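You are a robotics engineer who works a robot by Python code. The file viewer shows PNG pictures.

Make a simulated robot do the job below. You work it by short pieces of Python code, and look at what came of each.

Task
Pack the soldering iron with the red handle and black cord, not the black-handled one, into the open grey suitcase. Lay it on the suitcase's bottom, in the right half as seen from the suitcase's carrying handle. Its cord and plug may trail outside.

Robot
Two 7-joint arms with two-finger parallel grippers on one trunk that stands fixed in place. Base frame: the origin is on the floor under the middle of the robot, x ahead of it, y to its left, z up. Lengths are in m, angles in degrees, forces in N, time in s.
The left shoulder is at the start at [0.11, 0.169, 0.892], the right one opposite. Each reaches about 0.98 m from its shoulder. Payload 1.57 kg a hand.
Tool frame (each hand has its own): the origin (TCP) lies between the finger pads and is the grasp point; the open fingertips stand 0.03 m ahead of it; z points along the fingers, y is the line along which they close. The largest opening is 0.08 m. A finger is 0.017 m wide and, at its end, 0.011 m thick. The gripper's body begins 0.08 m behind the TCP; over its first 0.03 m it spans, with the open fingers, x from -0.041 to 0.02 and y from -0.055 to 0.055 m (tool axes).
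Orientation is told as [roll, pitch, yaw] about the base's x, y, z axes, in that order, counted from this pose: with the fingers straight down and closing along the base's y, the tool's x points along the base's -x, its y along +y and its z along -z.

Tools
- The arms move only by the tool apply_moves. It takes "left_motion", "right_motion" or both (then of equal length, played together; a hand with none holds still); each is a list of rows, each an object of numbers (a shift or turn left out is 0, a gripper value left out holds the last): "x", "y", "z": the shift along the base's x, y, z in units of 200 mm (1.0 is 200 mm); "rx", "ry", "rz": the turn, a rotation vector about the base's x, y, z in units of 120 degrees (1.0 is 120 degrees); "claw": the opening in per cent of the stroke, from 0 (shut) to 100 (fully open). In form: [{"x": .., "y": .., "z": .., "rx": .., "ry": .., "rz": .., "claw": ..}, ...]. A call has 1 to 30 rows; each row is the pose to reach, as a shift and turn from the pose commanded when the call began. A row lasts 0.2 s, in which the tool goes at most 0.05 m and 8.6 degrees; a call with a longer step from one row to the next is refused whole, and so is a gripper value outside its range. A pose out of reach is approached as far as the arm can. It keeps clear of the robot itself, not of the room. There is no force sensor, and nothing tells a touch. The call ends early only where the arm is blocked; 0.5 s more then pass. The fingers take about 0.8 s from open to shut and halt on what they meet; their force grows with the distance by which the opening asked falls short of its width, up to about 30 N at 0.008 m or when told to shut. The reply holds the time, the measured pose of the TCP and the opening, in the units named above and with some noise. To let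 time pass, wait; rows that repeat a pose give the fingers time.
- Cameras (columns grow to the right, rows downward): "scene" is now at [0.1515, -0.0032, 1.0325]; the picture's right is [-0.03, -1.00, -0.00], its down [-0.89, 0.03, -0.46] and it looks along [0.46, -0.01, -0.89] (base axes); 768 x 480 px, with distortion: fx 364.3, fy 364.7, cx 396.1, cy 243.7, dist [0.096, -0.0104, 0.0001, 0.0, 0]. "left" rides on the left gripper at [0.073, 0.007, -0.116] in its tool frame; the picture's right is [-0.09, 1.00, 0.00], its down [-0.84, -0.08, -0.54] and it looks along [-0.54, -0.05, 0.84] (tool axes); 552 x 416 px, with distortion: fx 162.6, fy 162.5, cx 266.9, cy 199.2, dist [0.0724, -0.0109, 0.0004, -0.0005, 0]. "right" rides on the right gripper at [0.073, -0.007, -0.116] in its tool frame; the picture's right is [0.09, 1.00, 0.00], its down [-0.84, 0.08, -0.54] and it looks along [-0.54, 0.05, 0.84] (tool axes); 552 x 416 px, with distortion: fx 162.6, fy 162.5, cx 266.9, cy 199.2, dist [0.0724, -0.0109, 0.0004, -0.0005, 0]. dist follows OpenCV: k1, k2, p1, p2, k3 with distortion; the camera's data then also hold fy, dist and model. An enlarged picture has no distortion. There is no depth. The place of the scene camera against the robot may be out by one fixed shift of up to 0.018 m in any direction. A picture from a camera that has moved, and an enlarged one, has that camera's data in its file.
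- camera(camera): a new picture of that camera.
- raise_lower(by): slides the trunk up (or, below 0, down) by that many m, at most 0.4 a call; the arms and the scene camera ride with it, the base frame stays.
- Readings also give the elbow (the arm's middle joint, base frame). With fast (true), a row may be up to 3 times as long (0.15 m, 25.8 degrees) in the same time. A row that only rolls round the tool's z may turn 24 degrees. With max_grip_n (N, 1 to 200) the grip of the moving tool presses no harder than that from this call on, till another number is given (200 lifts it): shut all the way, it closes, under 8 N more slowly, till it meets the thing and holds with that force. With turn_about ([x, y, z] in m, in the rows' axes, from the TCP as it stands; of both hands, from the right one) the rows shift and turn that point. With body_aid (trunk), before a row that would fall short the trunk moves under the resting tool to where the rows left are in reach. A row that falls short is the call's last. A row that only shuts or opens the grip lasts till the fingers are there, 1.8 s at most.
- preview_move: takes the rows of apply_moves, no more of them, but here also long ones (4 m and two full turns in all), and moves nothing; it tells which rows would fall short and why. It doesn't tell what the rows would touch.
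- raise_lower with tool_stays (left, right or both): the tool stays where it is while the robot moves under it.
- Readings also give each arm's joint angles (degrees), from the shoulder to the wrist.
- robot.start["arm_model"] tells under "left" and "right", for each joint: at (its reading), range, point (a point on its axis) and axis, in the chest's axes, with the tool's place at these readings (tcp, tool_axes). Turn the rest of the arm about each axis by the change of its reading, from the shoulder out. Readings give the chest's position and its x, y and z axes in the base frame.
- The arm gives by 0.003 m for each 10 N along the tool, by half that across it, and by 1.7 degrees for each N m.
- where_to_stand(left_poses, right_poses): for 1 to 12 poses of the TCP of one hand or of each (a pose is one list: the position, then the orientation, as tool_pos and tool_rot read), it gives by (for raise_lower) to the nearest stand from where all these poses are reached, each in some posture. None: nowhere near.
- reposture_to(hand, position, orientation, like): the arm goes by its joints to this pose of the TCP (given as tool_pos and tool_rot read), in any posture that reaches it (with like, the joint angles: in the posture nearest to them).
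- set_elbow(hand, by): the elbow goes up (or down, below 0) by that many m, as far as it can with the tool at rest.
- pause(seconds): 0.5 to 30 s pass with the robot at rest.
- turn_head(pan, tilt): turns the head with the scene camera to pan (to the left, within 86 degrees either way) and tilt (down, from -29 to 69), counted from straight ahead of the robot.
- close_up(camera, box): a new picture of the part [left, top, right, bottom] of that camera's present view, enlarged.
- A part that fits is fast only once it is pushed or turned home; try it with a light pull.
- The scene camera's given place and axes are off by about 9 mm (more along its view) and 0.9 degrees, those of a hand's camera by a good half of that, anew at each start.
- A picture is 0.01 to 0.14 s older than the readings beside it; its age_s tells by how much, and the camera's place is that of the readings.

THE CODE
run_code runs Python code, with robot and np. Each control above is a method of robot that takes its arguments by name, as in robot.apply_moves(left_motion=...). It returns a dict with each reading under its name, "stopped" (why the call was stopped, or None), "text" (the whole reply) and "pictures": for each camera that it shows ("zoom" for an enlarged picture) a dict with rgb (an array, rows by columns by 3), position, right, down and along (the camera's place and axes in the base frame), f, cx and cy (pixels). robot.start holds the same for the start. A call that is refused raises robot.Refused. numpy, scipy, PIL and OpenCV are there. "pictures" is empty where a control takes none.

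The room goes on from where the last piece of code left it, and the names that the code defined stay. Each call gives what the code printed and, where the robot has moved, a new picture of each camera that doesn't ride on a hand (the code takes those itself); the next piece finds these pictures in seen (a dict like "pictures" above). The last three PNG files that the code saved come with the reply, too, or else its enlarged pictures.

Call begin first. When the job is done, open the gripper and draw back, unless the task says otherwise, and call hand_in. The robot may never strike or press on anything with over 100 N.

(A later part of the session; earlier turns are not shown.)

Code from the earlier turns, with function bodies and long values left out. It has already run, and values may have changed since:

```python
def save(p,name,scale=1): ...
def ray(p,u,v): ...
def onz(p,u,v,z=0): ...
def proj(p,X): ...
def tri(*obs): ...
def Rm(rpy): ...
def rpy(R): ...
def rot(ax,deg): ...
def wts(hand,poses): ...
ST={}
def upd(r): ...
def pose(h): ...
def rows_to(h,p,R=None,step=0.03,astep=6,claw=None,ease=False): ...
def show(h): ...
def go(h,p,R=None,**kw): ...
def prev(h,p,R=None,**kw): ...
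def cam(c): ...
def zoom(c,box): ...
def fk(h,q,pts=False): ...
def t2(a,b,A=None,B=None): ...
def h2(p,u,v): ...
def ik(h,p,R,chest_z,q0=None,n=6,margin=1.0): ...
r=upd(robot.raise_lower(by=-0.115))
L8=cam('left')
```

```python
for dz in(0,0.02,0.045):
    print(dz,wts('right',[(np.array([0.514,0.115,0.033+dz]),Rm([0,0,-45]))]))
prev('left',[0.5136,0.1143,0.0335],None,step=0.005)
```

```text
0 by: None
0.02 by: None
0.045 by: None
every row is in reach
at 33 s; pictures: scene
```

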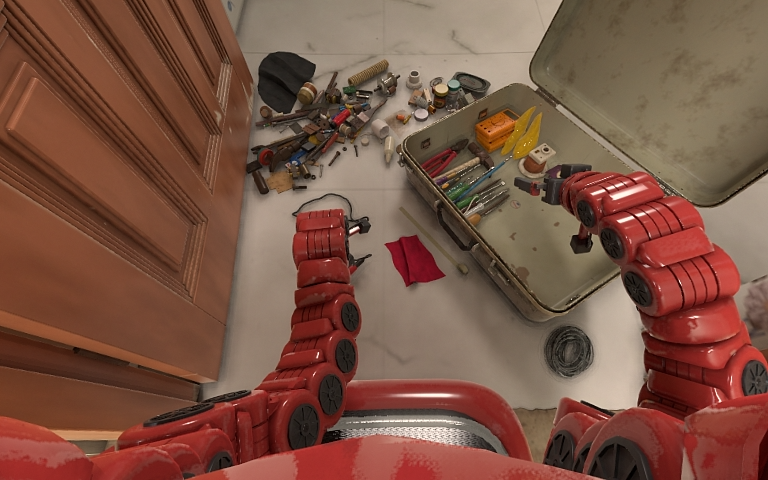

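```python
for dz in(0,0.02,0.045):
    print(dz,wts('left',[(np.array([0.514,-0.115,0.033+dz]),Rm([0,0,45]))]))
    prev('left',[0.514,-0.115,0.033+dz],Rm([0,0,45]),step=0.03,astep=8)
```

```text
0 by: 0.0
every row is in reach
0.02 by: 0.0
every row is in reach
0.045 by: 0.0
every row is in reach
at 33 s; pictures: scene
```

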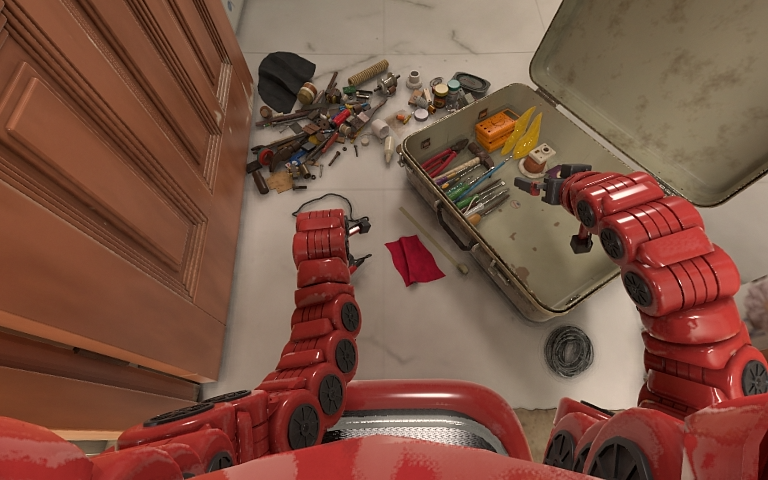

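```python
go('left',[0.514,0.115,0.040],Rm([0,0,135.4]),step=0.004)
p,R=pose('left')
go('left',[p[0],p[1],0.0335],None,step=0.002)
save(zoom('left',[150,60,390,240]),'z.png',2)
```

```text
left [0.5148, 0.115, 0.0405] [0.1, 0.1, 135.6] open 0.0197 j [10.7, 5.6, -15.4, 20.0, -29.6, -32.8, 130.0] elb [0.3237, 0.1019, 0.3085] chest [-0.0032, -0.0012, 0.6519] stopped None t 34.4
left [0.5153, 0.1146, 0.0334] [0.1, 0.1, 135.6] open 0.0197 j [11.3, 5.6, -15.4, 19.5, -29.3, -32.3, 130.4] elb [0.323, 0.0984, 0.3045] chest [-0.0032, -0.0012, 0.6519] stopped None t 35.4
at 35 s; pictures: scene, z.png
```

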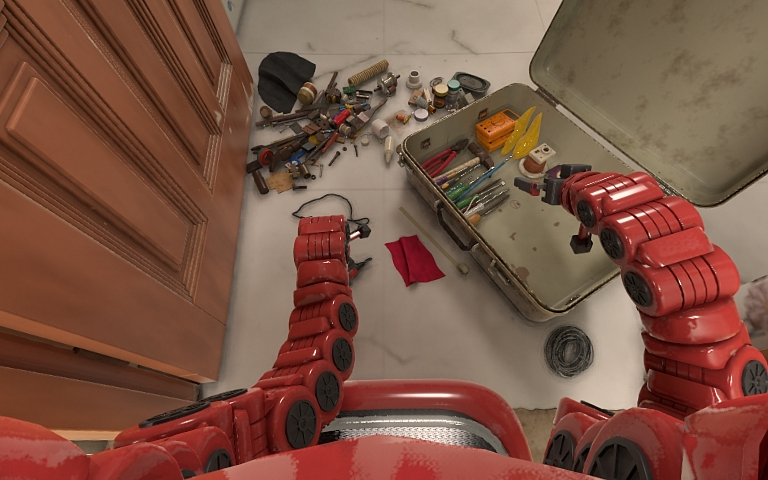

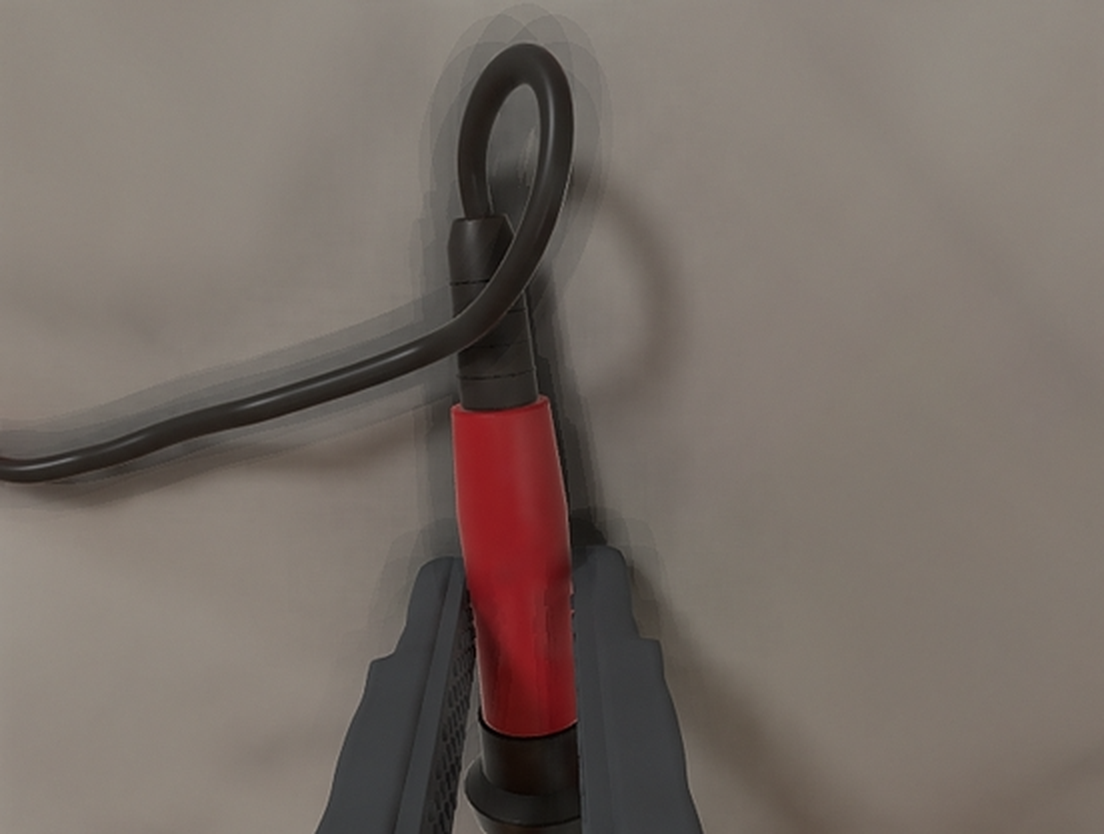

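```python
r=upd(robot.apply_moves(left_motion=[dict(claw=c) for c in(24,30,36,44,52,60,60)])); show('left')
save(zoom('left',[150,60,390,240]),'z.png',2)
p,R=pose('left')
go('left',[p[0],p[1],0.085],None,step=0.012)
r=upd(robot.raise_lower(by=0.15)); show('left')
L9=cam('left');save(L9,'l.png',2)
```

```text
left [0.5153, 0.1146, 0.0332] [0.0, -0.2, 135.2] open 0.0476 j [11.1, 5.7, -15.3, 19.4, -29.4, -32.3, 130.4] elb [0.325, 0.0992, 0.307] chest [-0.0033, -0.0012, 0.6519] stopped None t 37.8
left [0.5163, 0.114, 0.0851] [0.0, -0.1, 135.2] open 0.0476 j [-1.7, 5.8, -7.4, 24.2, -15.4, -38.1, 134.9] elb [0.3231, 0.1166, 0.3114] chest [-0.0044, -0.0011, 0.6504] stopped None t 39.8
left [0.5146, 0.1153, 0.2342] [0.0, -0.2, 135.2] open 0.0476 j [-1.5, 5.8, -7.5, 24.1, -15.7, -38.1, 134.7] elb [0.3246, 0.1114, 0.4608] chest [-0.0038, -0.001, 0.801] stopped None t 42.2
at 42 s; pictures: scene, z.png, l.png
```

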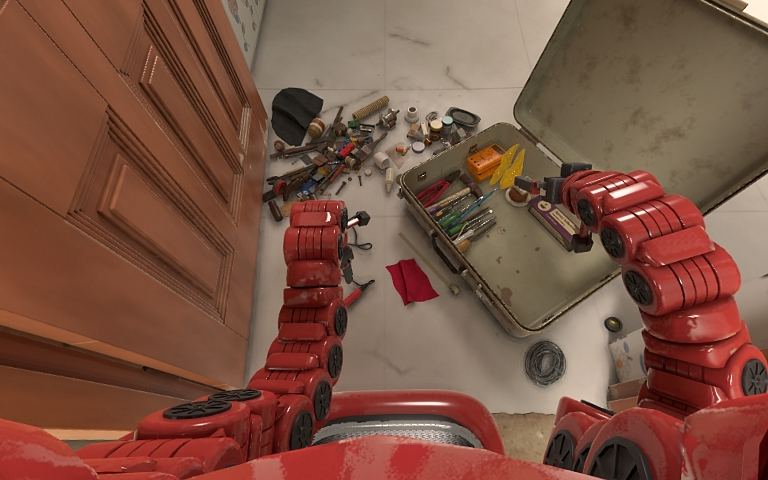

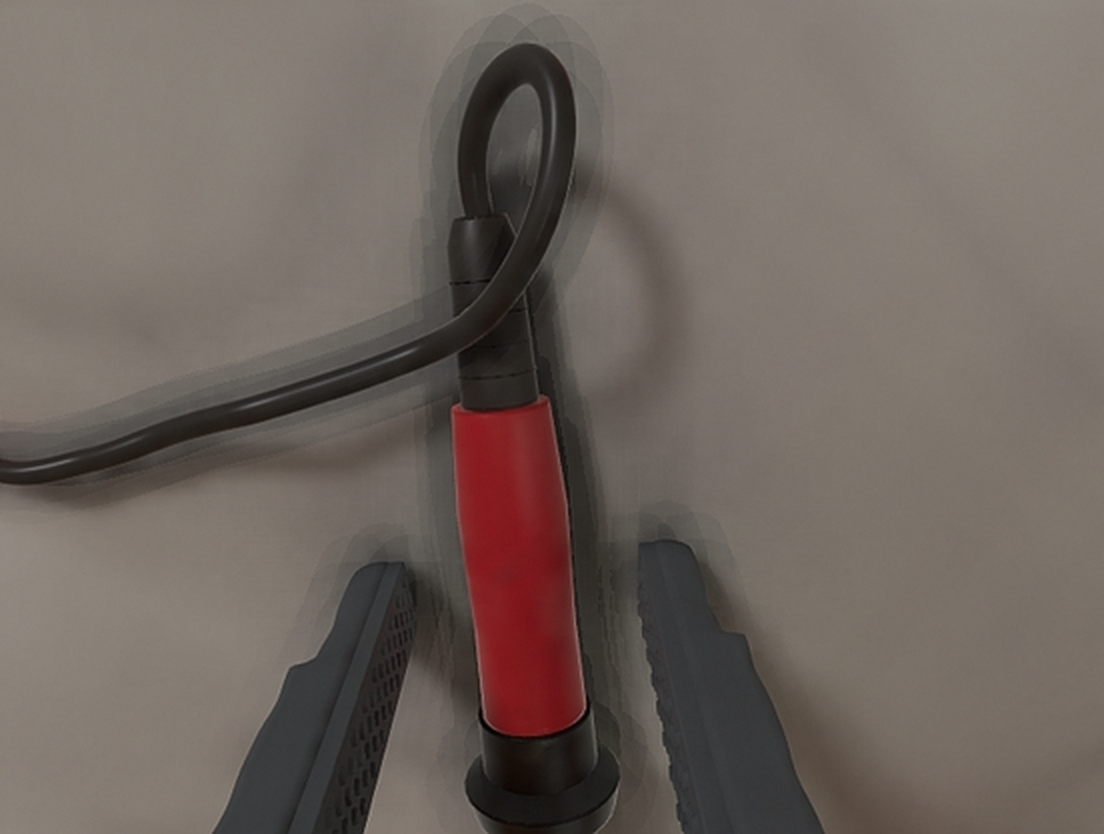

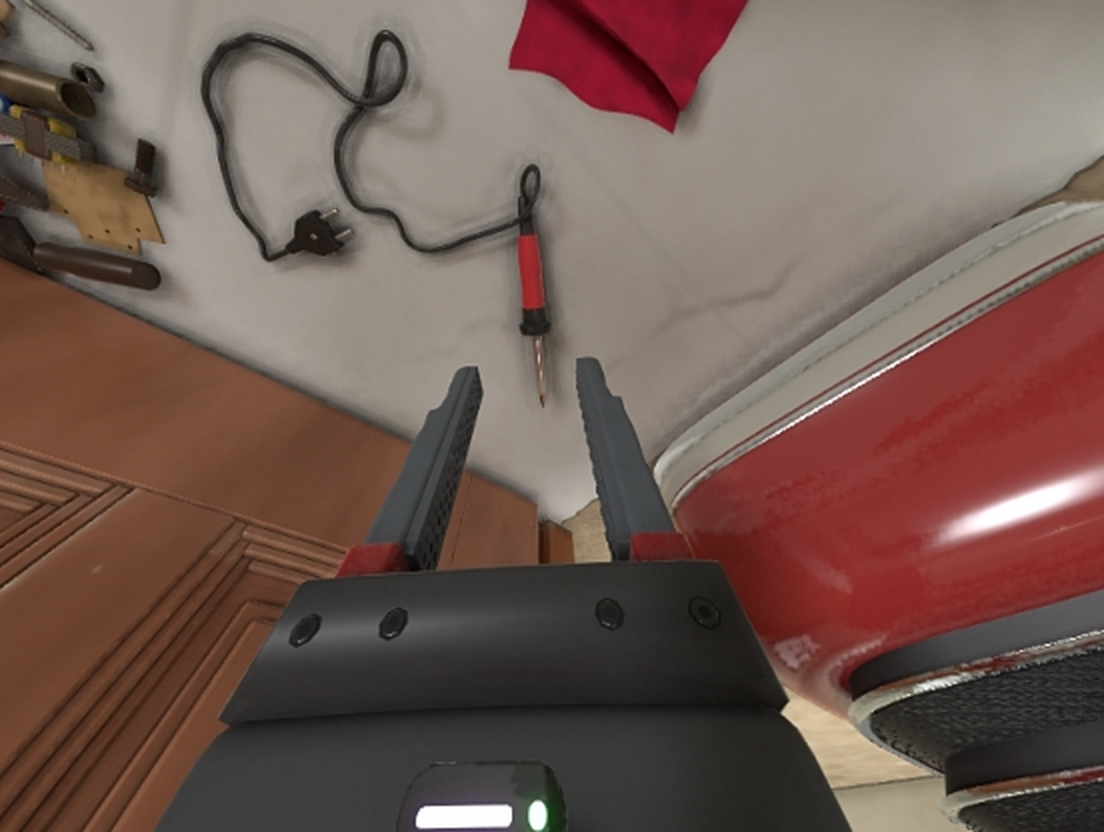

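```python
go('left',[0.60,0.18,0.26],Rm([0,0,0]),step=0.03,astep=8)
for p,pt in [([0.70,0.20,0.38],-30),([0.76,0.21,0.52],-55),([0.80,0.22,0.66],-75)]:
    prev('left',p,Rm([0,pt,0]))
    go('left',p,Rm([0,pt,0]))
    if ST['left_elbow'][1]>0.25: break
```

```text
left [0.6003, 0.1793, 0.2618] [0.3, 0.0, -0.4] open 0.0476 j [-12.3, 12.2, 11.1, 16.9, 18.2, -35.3, 3.4] elb [0.4097, 0.1928, 0.5108] chest [-0.0037, -0.001, 0.801] stopped None t 46.1
every row is in reach
left [0.6988, 0.1992, 0.3802] [-0.1, -30.1, 0.1] open 0.0476 j [-8.1, 10.9, 13.6, 22.5, 23.4, -31.0, 6.8] elb [0.3946, 0.223, 0.5279] chest [-0.005, -0.0019, 0.8007] stopped None t 47.8
every row is in reach
left [0.7609, 0.2112, 0.5199] [-0.7, -55.1, 0.5] open 0.0476 j [-3.8, 11.6, 13.7, 25.1, 23.3, -26.7, 8.0] elb [0.3964, 0.2391, 0.5506] chest [-0.005, -0.0018, 0.8007] stopped None t 49.5
every row is in reach
left [0.8011, 0.2196, 0.659] [1.2, -74.5, -0.9] open 0.0476 j [-3.5, 14.3, 13.9, 25.0, 21.4, -22.6, 7.3] elb [0.4202, 0.2373, 0.5885] chest [-0.005, -0.0018, 0.8007] stopped None t 51.7
at 52 s; pictures: scene
```

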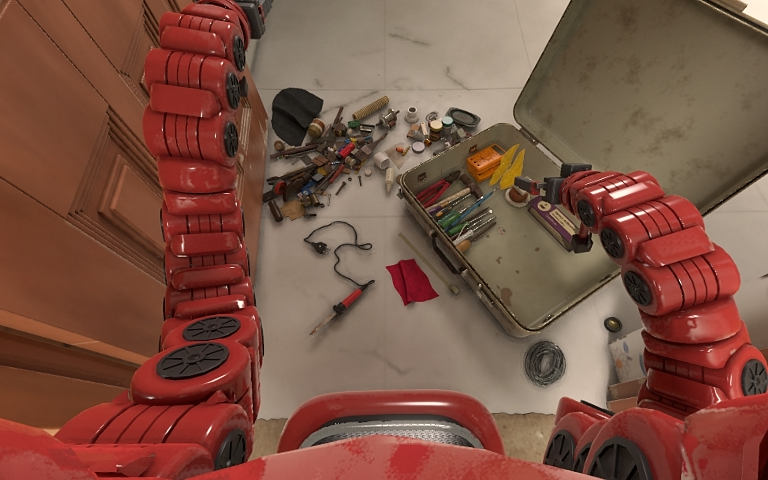

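```python
save(zoom('scene',[250,160,480,350]),'zs.png')
prev('right',[0.56,-0.15,0.26],Rm([0,0,-20]))
go('right',[0.56,-0.15,0.26],Rm([0,0,-20]),claw=62)
prev('right',[0.515,0.115,0.235],Rm([0,0,-44.7]))
```

```text
every row is in reach
right [0.5585, -0.1494, 0.2591] [0.3, -0.1, -20.0] open 0.05 j [-27.8, 7.9, 23.3, 19.2, 43.6, -34.9, 38.0] elb [0.3743, -0.2105, 0.5121] chest [-0.0046, -0.0012, 0.801] stopped None t 53.9
every row is in reach
at 54 s; pictures: scene, zs.png
```

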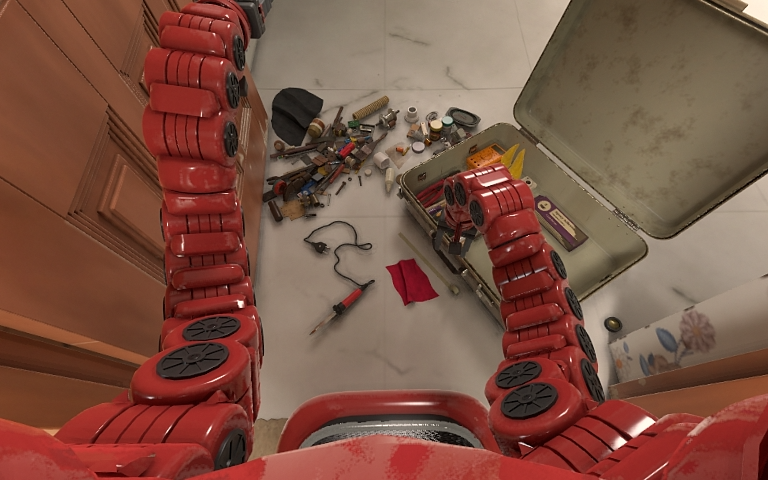

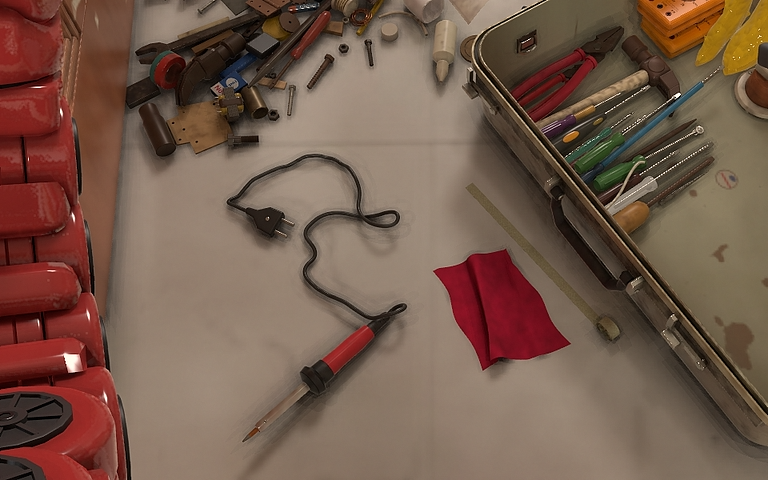

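```python
go('right',[0.515,0.115,0.235],Rm([0,0,-44.7]))
r=upd(robot.raise_lower(by=-0.155)); print(r['text'])
R4=cam('right');save(R4,'r.png',2)
RZ4=zoom('right',[150,60,390,240]);save(RZ4,'z.png',2)
```

```text
right [0.515, 0.1159, 0.234] [-0.2, 0.3, -44.6] open 0.05 j [-51.2, 12.9, 11.9, 14.0, 18.8, -32.4, 82.6] elb [0.3639, -0.0049, 0.5083] chest [-0.0047, -0.0005, 0.8015] stopped None t 56.2
t: 58.5
left_tool_pos: [0.8017, 0.2195, 0.5033]
left_tool_rot: [1.1, -74.7, -0.7]
left_opening: 0.0476
left_joint angles: [-4.3, 14.1, 14.8, 24.9, 22.3, -22.4, 8.1]
left_elbow: [0.4216, 0.238, 0.4371]
right_tool_pos: [0.5143, 0.1158, 0.0817]
right_tool_rot: [-0.1, 0.2, -44.5]
right_opening: 0.05
right_joint angles: [-53.9, 12.8, 13.7, 13.7, 21.6, -32.1, 82.9]
right_elbow: [0.3684, -0.0047, 0.3559]
trunk travel left (down, up): [-0.044, 0.846]
chest position: [-0.0033, -0.0002, 0.6485]
chest axes: [[1.0, 0.0, 0.0053], [0.0, 1.0, 0.0007], [-0.0053, -0.0007, 1.0]]
head pan, tilt: [-1.6, 62.8]
at 59 s; pictures: scene, r.png, z.png
```

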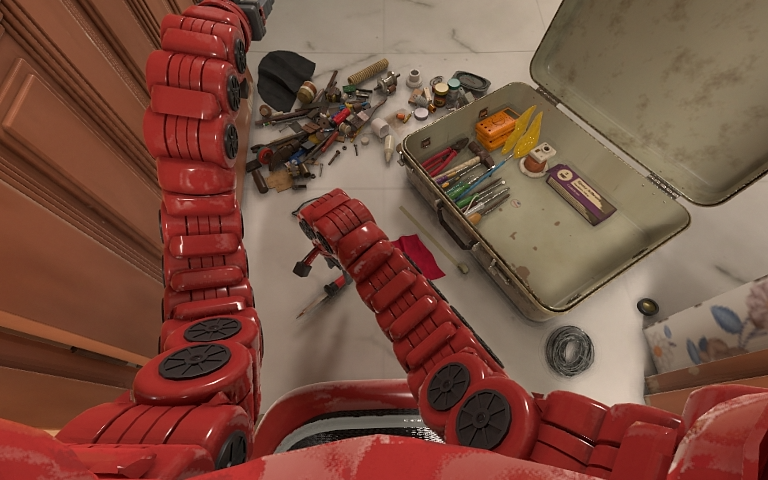

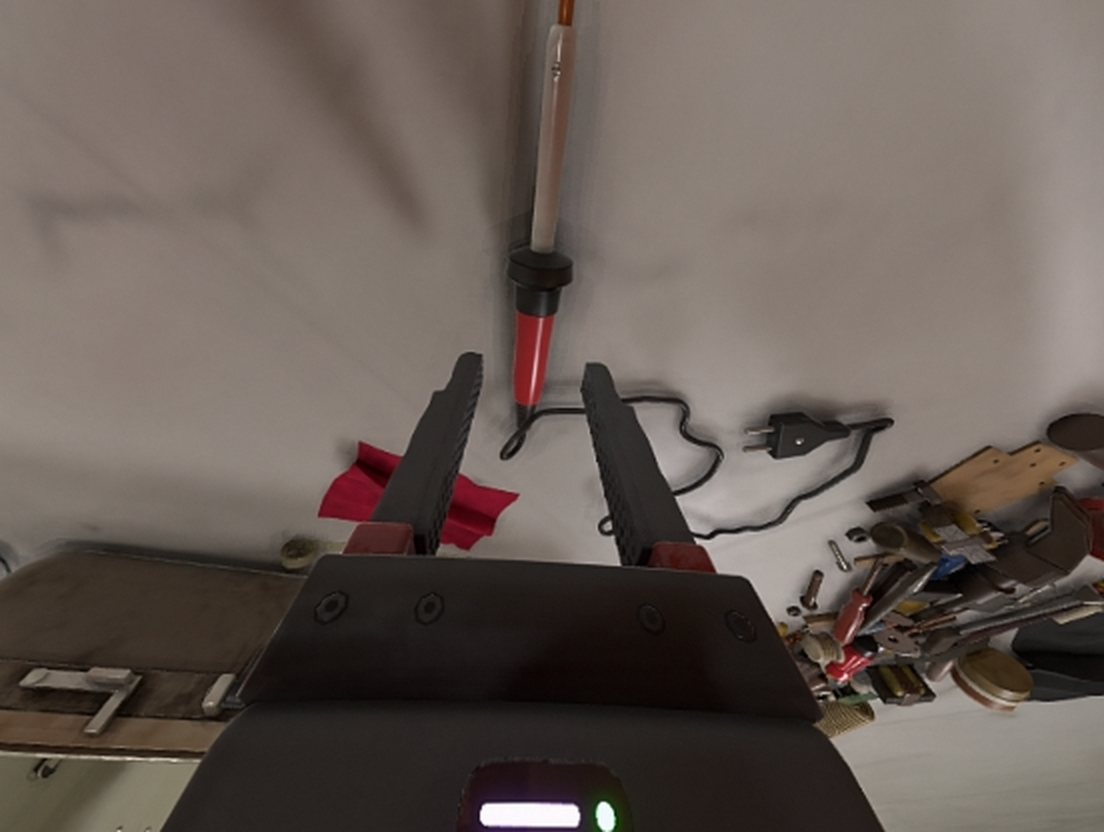

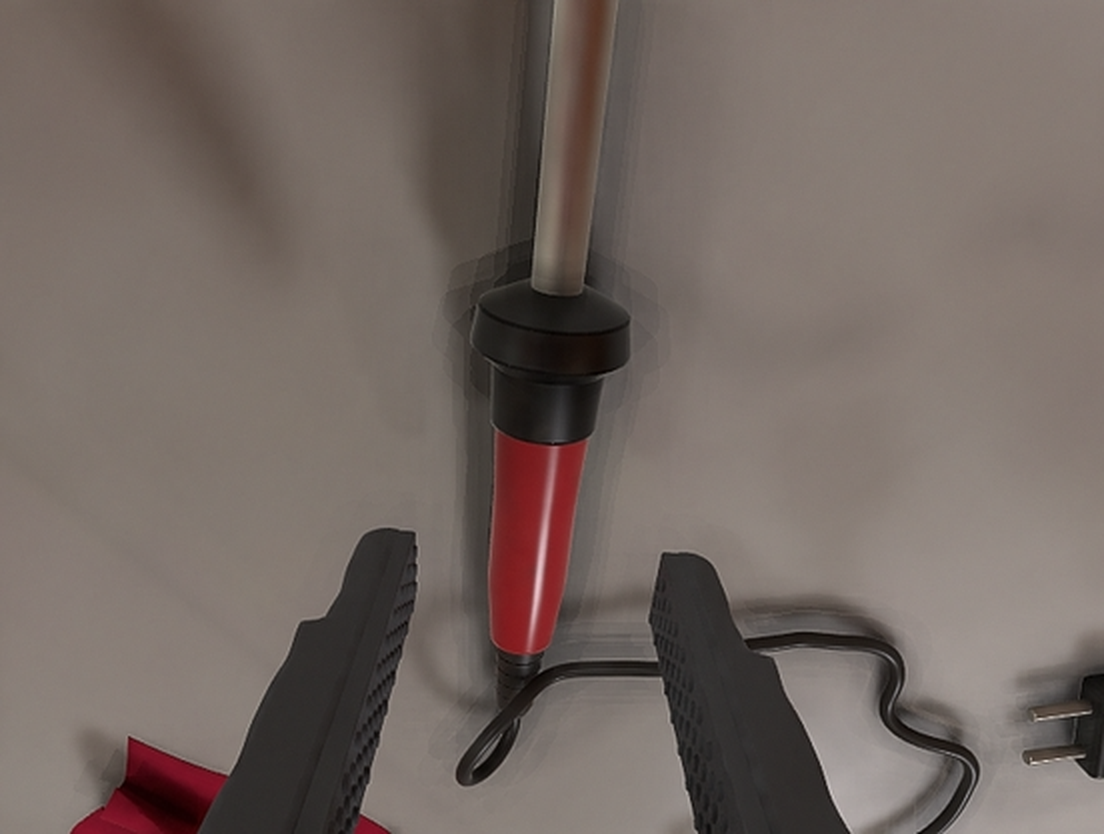

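```python
print([onz(RZ4,u/2,v/2,zz) for u,v,zz in[(542,436,0.016),(522,650,0.012)]])
r=upd(robot.raise_lower(by=-0.02)); show('right')
prev('right',[0.5153,0.1146,0.0335],Rm([0,0,-44.7]),step=0.008)
go('right',[0.5153,0.1146,0.043],Rm([0,0,-44.7]),step=0.008)
go('right',[0.5153,0.1146,0.034],Rm([0,0,-44.7]),step=0.004)
RZ5=zoom('right',[150,60,390,240]);save(RZ5,'z.png',2)
```

```text
[array([0.5055, 0.1264, 0.016 ]), array([0.5511, 0.0821, 0.012 ])]
right [0.5147, 0.1162, 0.0782] [-0.2, 0.3, -44.5] open 0.05 j [-53.3, 12.8, 13.3, 13.8, 21.0, -32.2, 82.9] elb [0.3645, -0.0037, 0.3497] chest [-0.0038, -0.0011, 0.6454] stopped None t 59.4
every row is in reach
right [0.5142, 0.1132, 0.0413] [0.2, -0.2, -45.0] open 0.05 j [-54.1, 13.6, 12.5, 10.6, 18.7, -28.8, 81.0] elb [0.3641, 0.0018, 0.343] chest [-0.0038, -0.0011, 0.6454] stopped None t 60.7
right [0.5159, 0.1166, 0.0329] [0.0, 0.2, -44.5] open 0.05 j [-54.2, 14.5, 12.1, 8.8, 17.7, -27.4, 78.9] elb [0.3665, 0.0098, 0.3438] chest [-0.0037, -0.0011, 0.6454] stopped None t 62.3
at 62 s; pictures: scene, z.png
```

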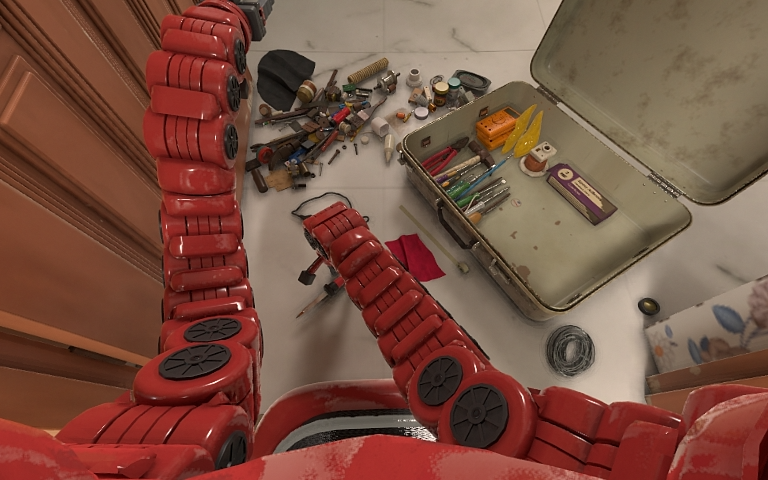

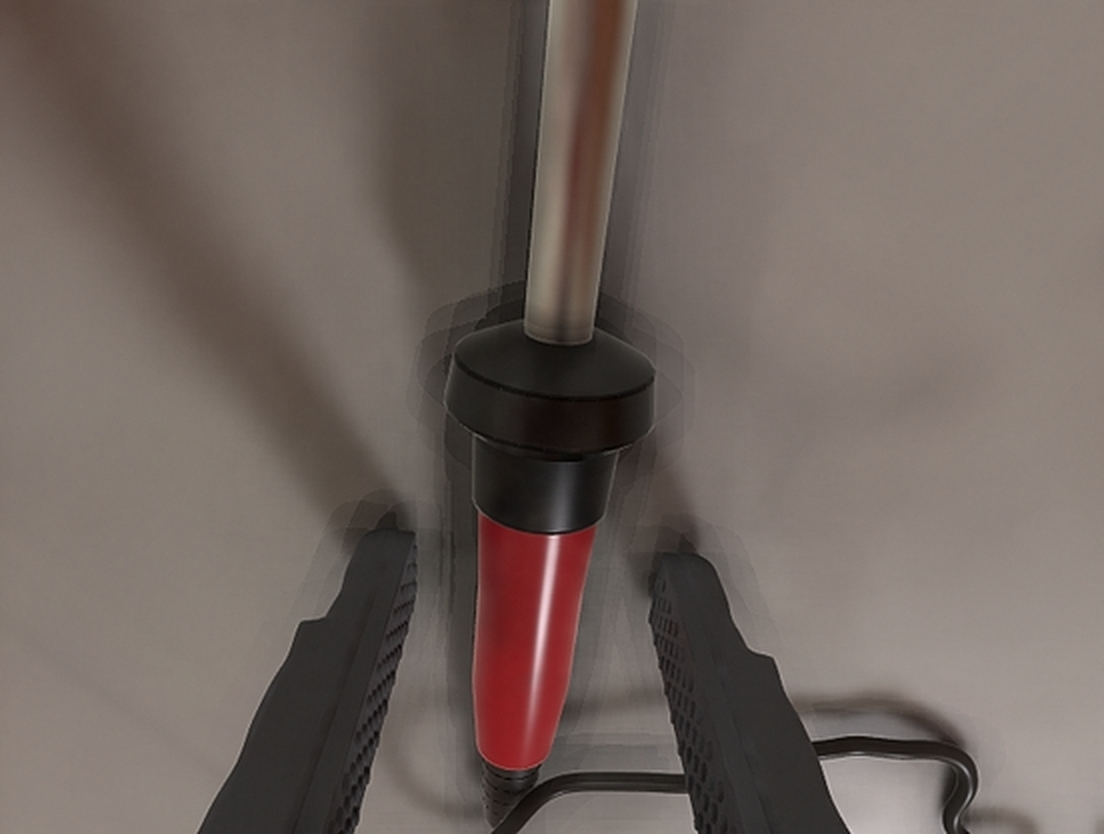

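```python
r=upd(robot.apply_moves(right_motion=[dict(claw=0)],max_grip_n=25)); show('right')
GZ=ST['right_tool_pos'][2]
RZ6=zoom('right',[150,60,390,240]);save(RZ6,'z0.png',2)
r=upd(robot.apply_moves(right_motion=[dict(z=0.03*i) for i in range(1,9)])); show('right')
r=upd(robot.raise_lower(by=0.2)); show('right')
RZ7=zoom('right',[150,60,390,240]);save(RZ7,'z.png',2)
save(cam('right'),'r.png',2)
```

```text
right [0.5161, 0.1166, 0.0328] [0.2, 0.1, -44.5] open 0.0197 j [-54.2, 14.3, 12.1, 9.0, 17.8, -27.4, 79.2] elb [0.364, 0.012, 0.3471] chest [-0.0037, -0.0011, 0.6454] stopped None t 64.1
right [0.5149, 0.1173, 0.0628] [-0.3, -0.1, -44.6] open 0.0197 j [-53.3, 13.3, 12.6, 12.3, 19.0, -30.8, 81.7] elb [0.3632, 0.0036, 0.3484] chest [-0.0037, -0.0011, 0.6454] stopped stopped in row 7 (right hand): the arm was blocked (arm near the robot's body); the commanded pose is now the measured one t 65.7
right [0.5154, 0.1168, 0.2615] [-0.3, -0.1, -44.6] open 0.0197 j [-51.6, 13.3, 11.5, 12.6, 17.5, -31.1, 81.6] elb [0.3688, 0.0017, 0.5412] chest [-0.0039, -0.0006, 0.843] stopped None t 68.8
at 69 s; pictures: scene, z0.png, z.png, r.png
```

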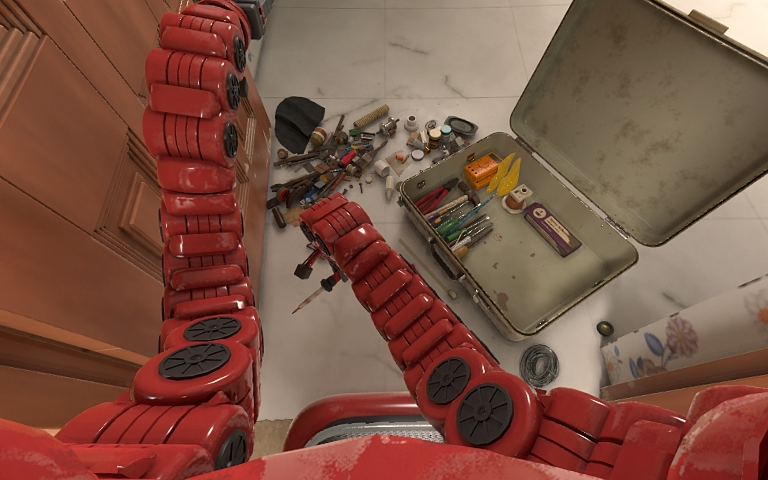

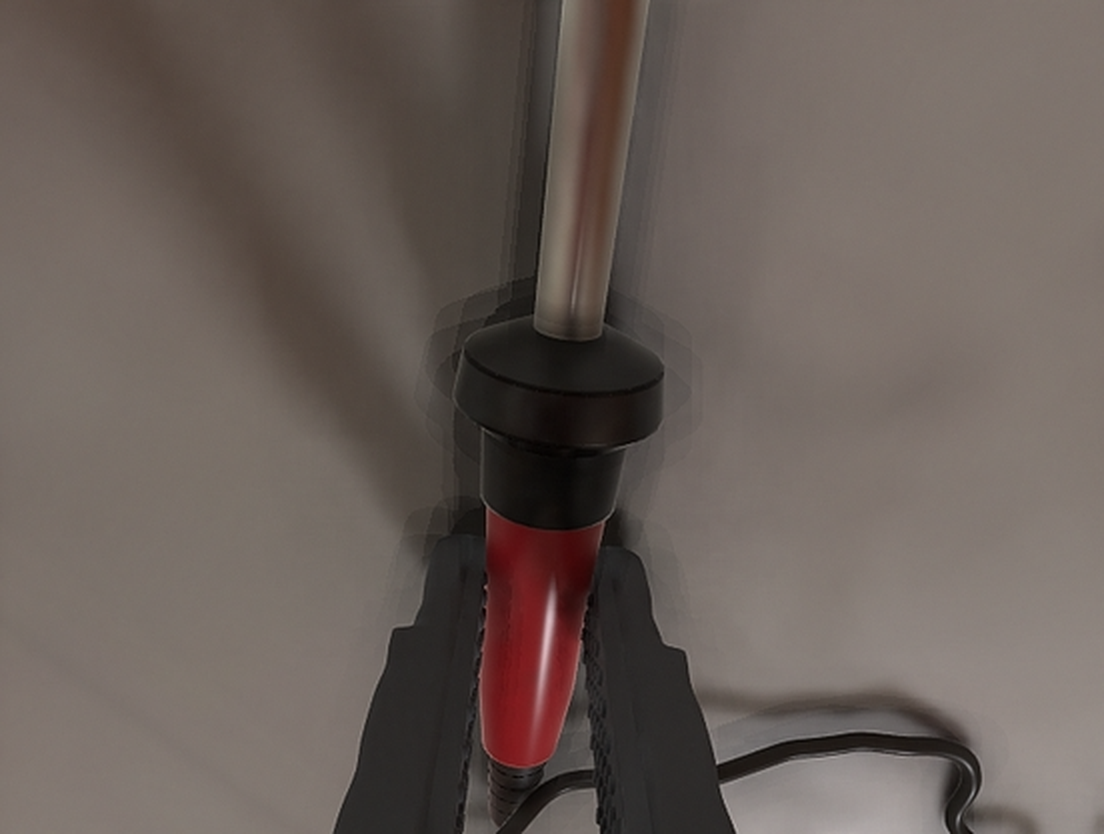

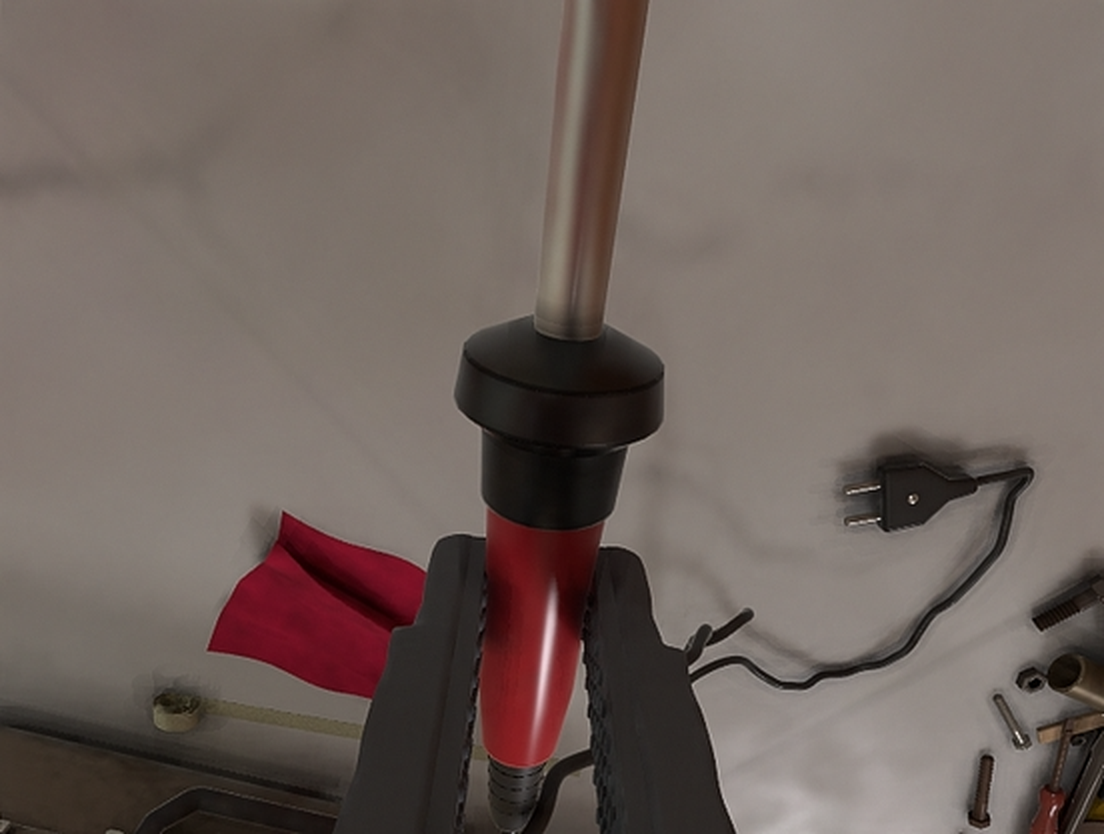

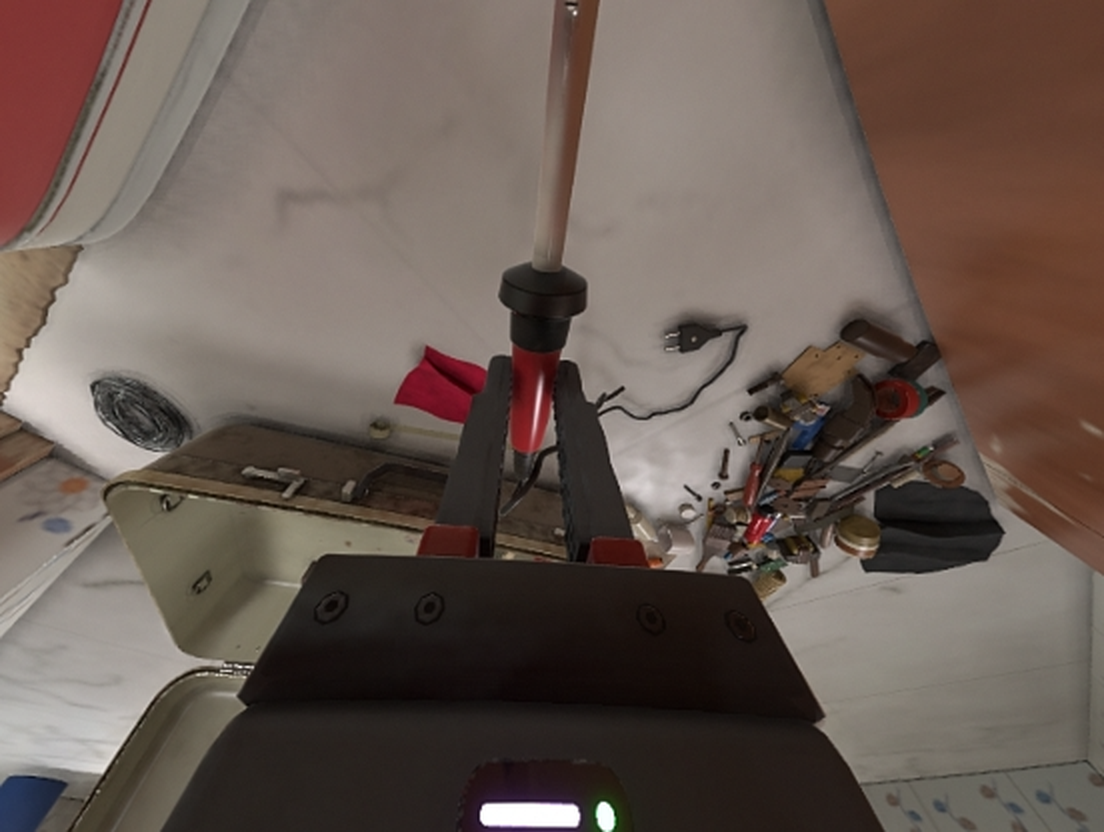

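```python
r=upd(robot.raise_lower(by=0.2)); show('right')
save(cam('right'),'r0.png',2)
r=upd(robot.raise_lower(by=0.15)); show('right')
save(cam('right'),'r.png',2)
```

```text
right [0.5148, 0.1157, 0.4628] [-0.3, -0.1, -44.6] open 0.0197 j [-51.9, 13.5, 11.6, 12.2, 17.5, -30.7, 81.2] elb [0.3649, 0.0006, 0.7452] chest [-0.005, -0.0007, 1.0445] stopped None t 72.0
right [0.514, 0.1152, 0.6122] [-0.3, 0.0, -44.6] open 0.0197 j [-52.0, 13.5, 11.7, 12.2, 17.6, -30.7, 81.3] elb [0.3675, 0.0033, 0.8941] chest [-0.0062, -0.0017, 1.1951] stopped None t 75.3
at 75 s; pictures: scene, r0.png, r.png
```

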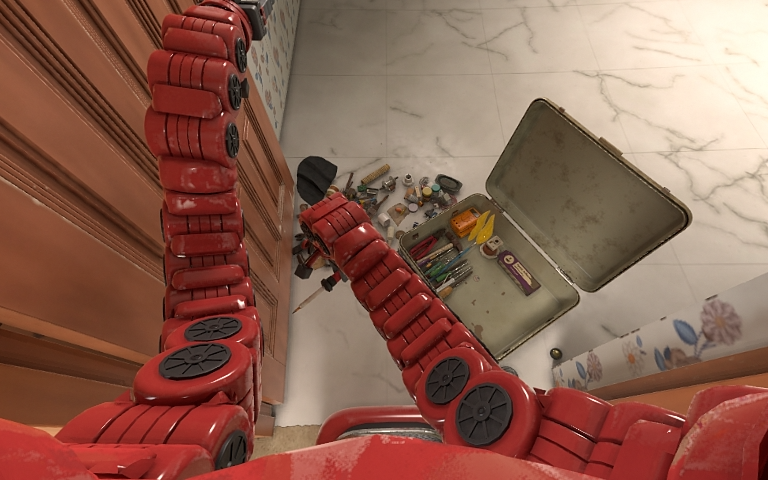

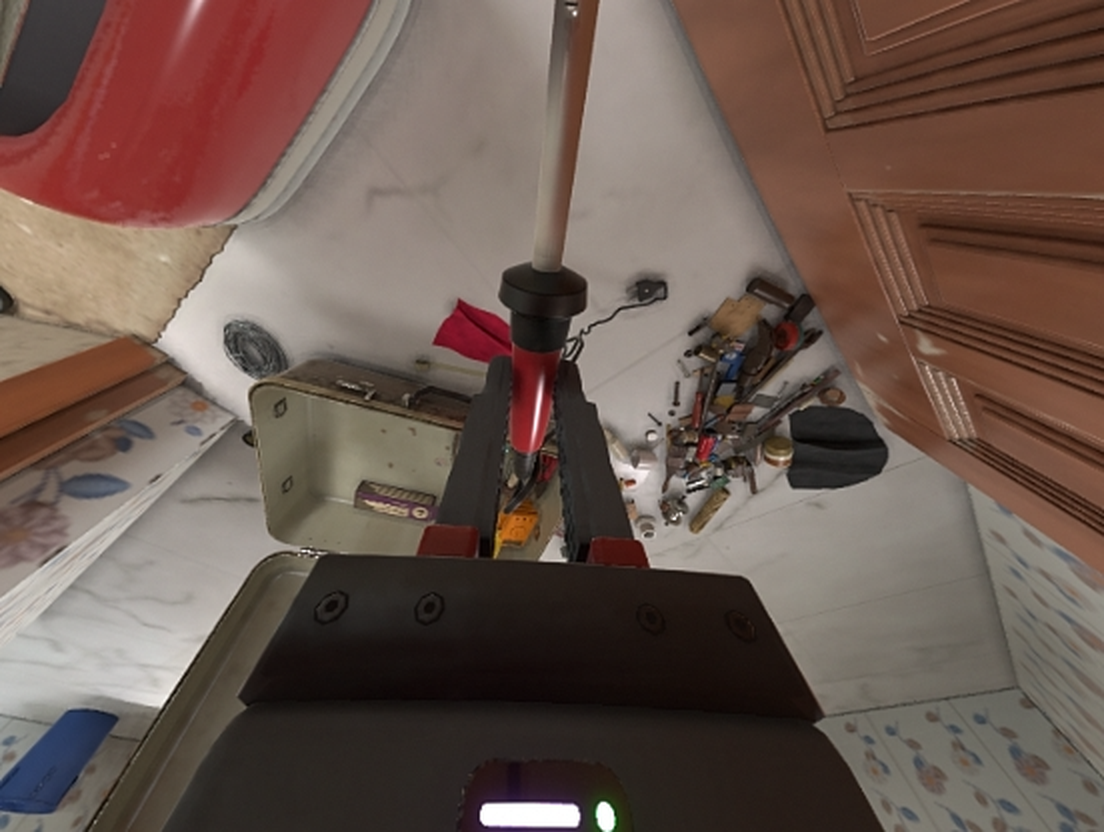

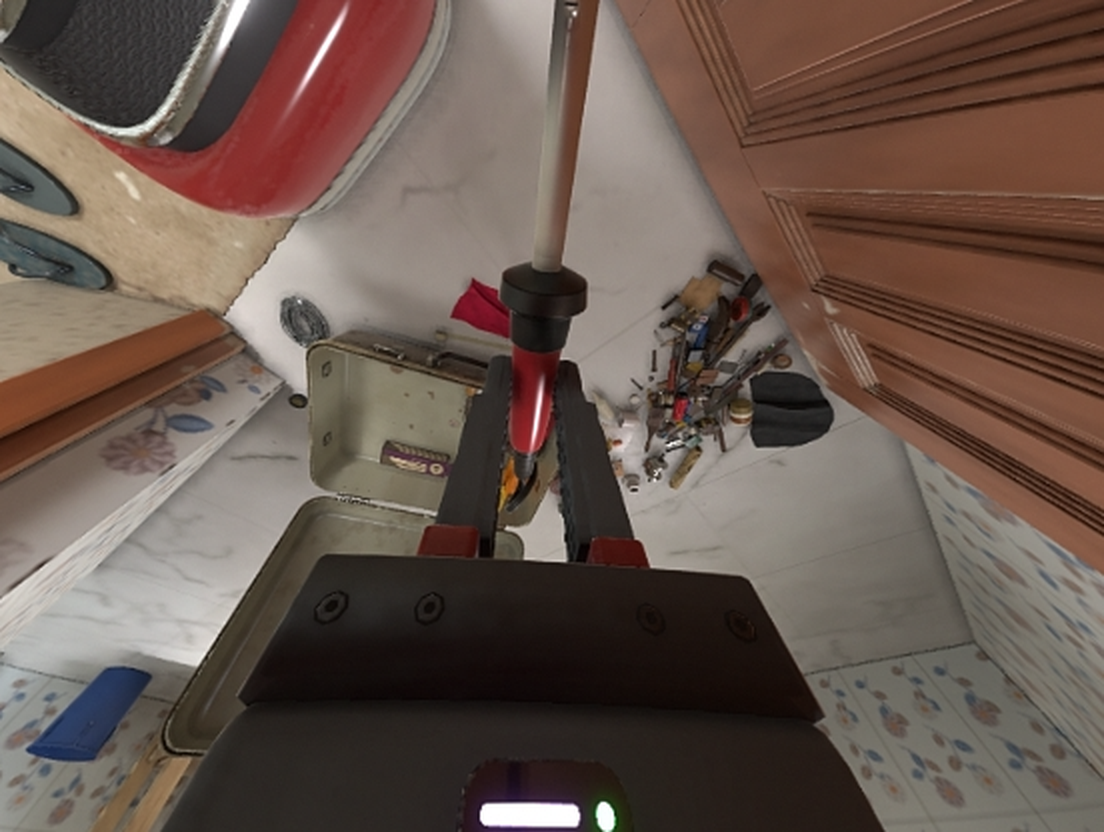

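```python
r=upd(robot.raise_lower(by=0.12)); show('right')
p,R=pose('right')
Rt=rot(R[:,0],-15)@R
print(Rt[:,2])
if Rt[0,2]<0: Rt=rot(R[:,0],15)@R
prev('right',[0.53,0.10,p[2]+0.01],Rt,astep=3)
go('right',[0.53,0.10,p[2]+0.01],Rt,astep=3,ease=True)
upd(robot.pause(seconds=1.5))
RZ8=zoom('right',[190,70,350,230]);save(RZ8,'z.png',2)
save(cam('right'),'r.png',2)
```

```text
right [0.5155, 0.1162, 0.7307] [-0.3, 0.0, -44.4] open 0.0197 j [-54.4, 13.5, 13.3, 11.8, 20.0, -30.5, 81.1] elb [0.3673, 0.0034, 1.0213] chest [-0.0077, -0.0015, 1.3134] stopped None t 78.9
[ 0.1775  0.1813 -0.9673]
every row is in reach
right [0.5295, 0.1001, 0.7413] [14.8, -0.2, -44.5] open 0.0197 j [-46.4, 7.9, 13.6, 19.1, 26.6, -29.0, 84.8] elb [0.343, -0.0716, 0.9843] chest [-0.0079, -0.0015, 1.3134] stopped None t 81.0
at 83 s; pictures: scene, z.png, r.png
```

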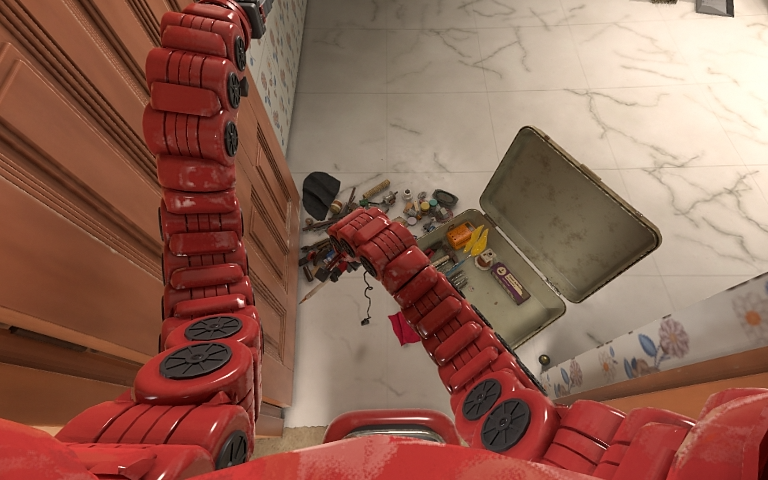

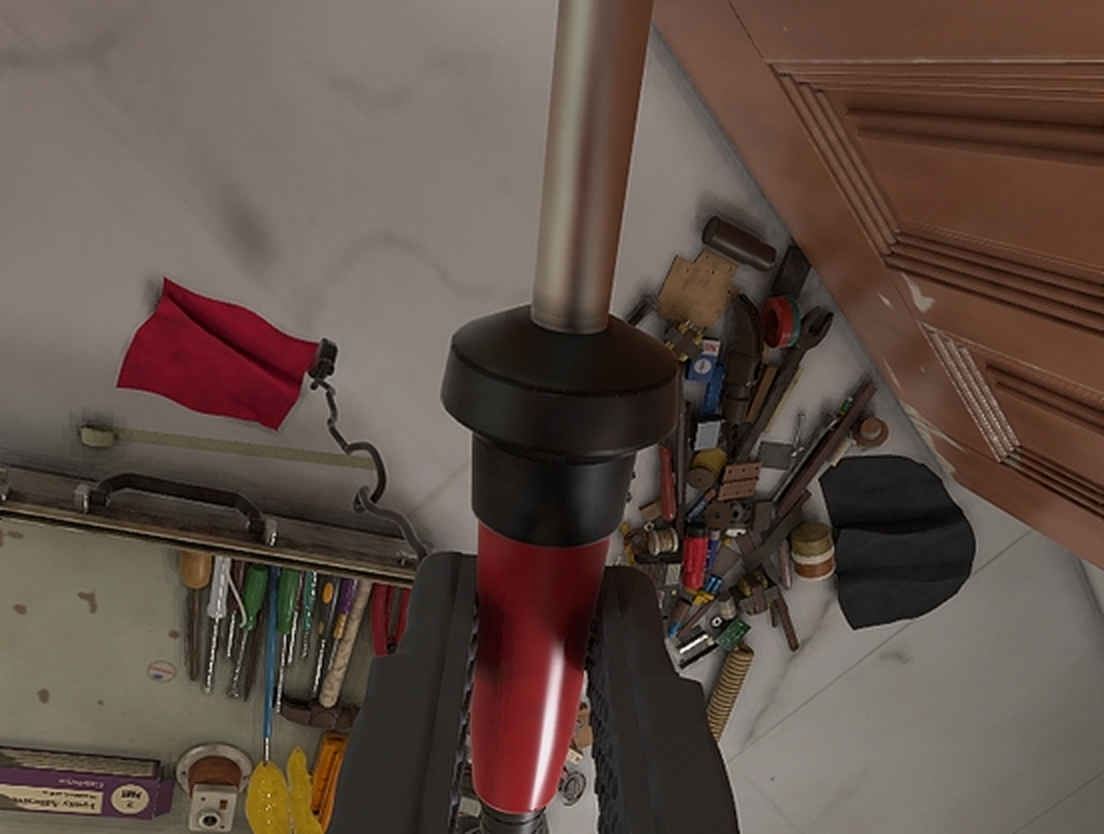

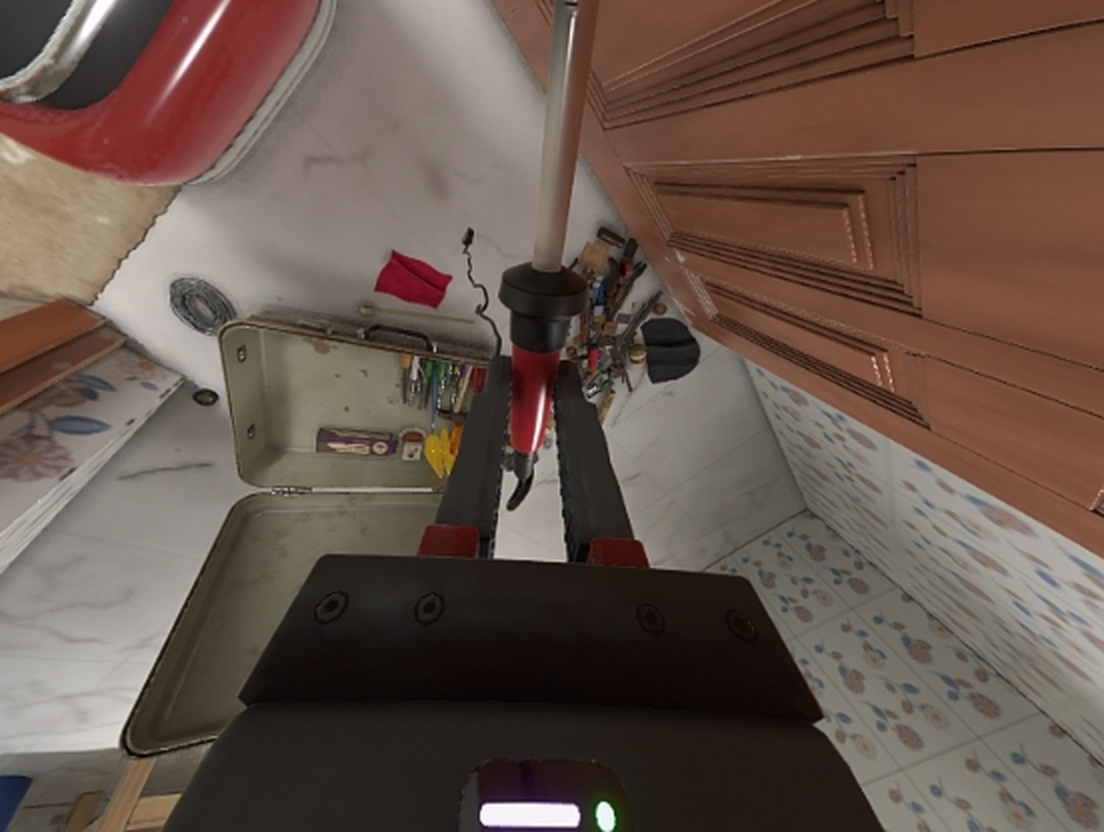

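```python
SS=seen['scene']
print(tri((SS,365,321),h2(RZ8,322,355)))
for p,yaw in [([0.45,-0.10,0.73],80),([0.40,-0.15,0.72],80),([0.37,-0.16,0.70],80)]:
    print(p,wts('right',[(p,Rm([0,0,yaw]))])); prev('right',p,Rm([0,0,yaw]))
```

```text
(array([0.5091, 0.0759, 0.3993]), [0.04081130779550869, 0.040811307795508595])
[0.45, -0.1, 0.73] by: 0.0
every row is in reach
[0.4, -0.15, 0.72] by: 0.0
every row is in reach
[0.37, -0.16, 0.7] by: 0.0
every row is in reach
at 86 s; pictures: scene
```

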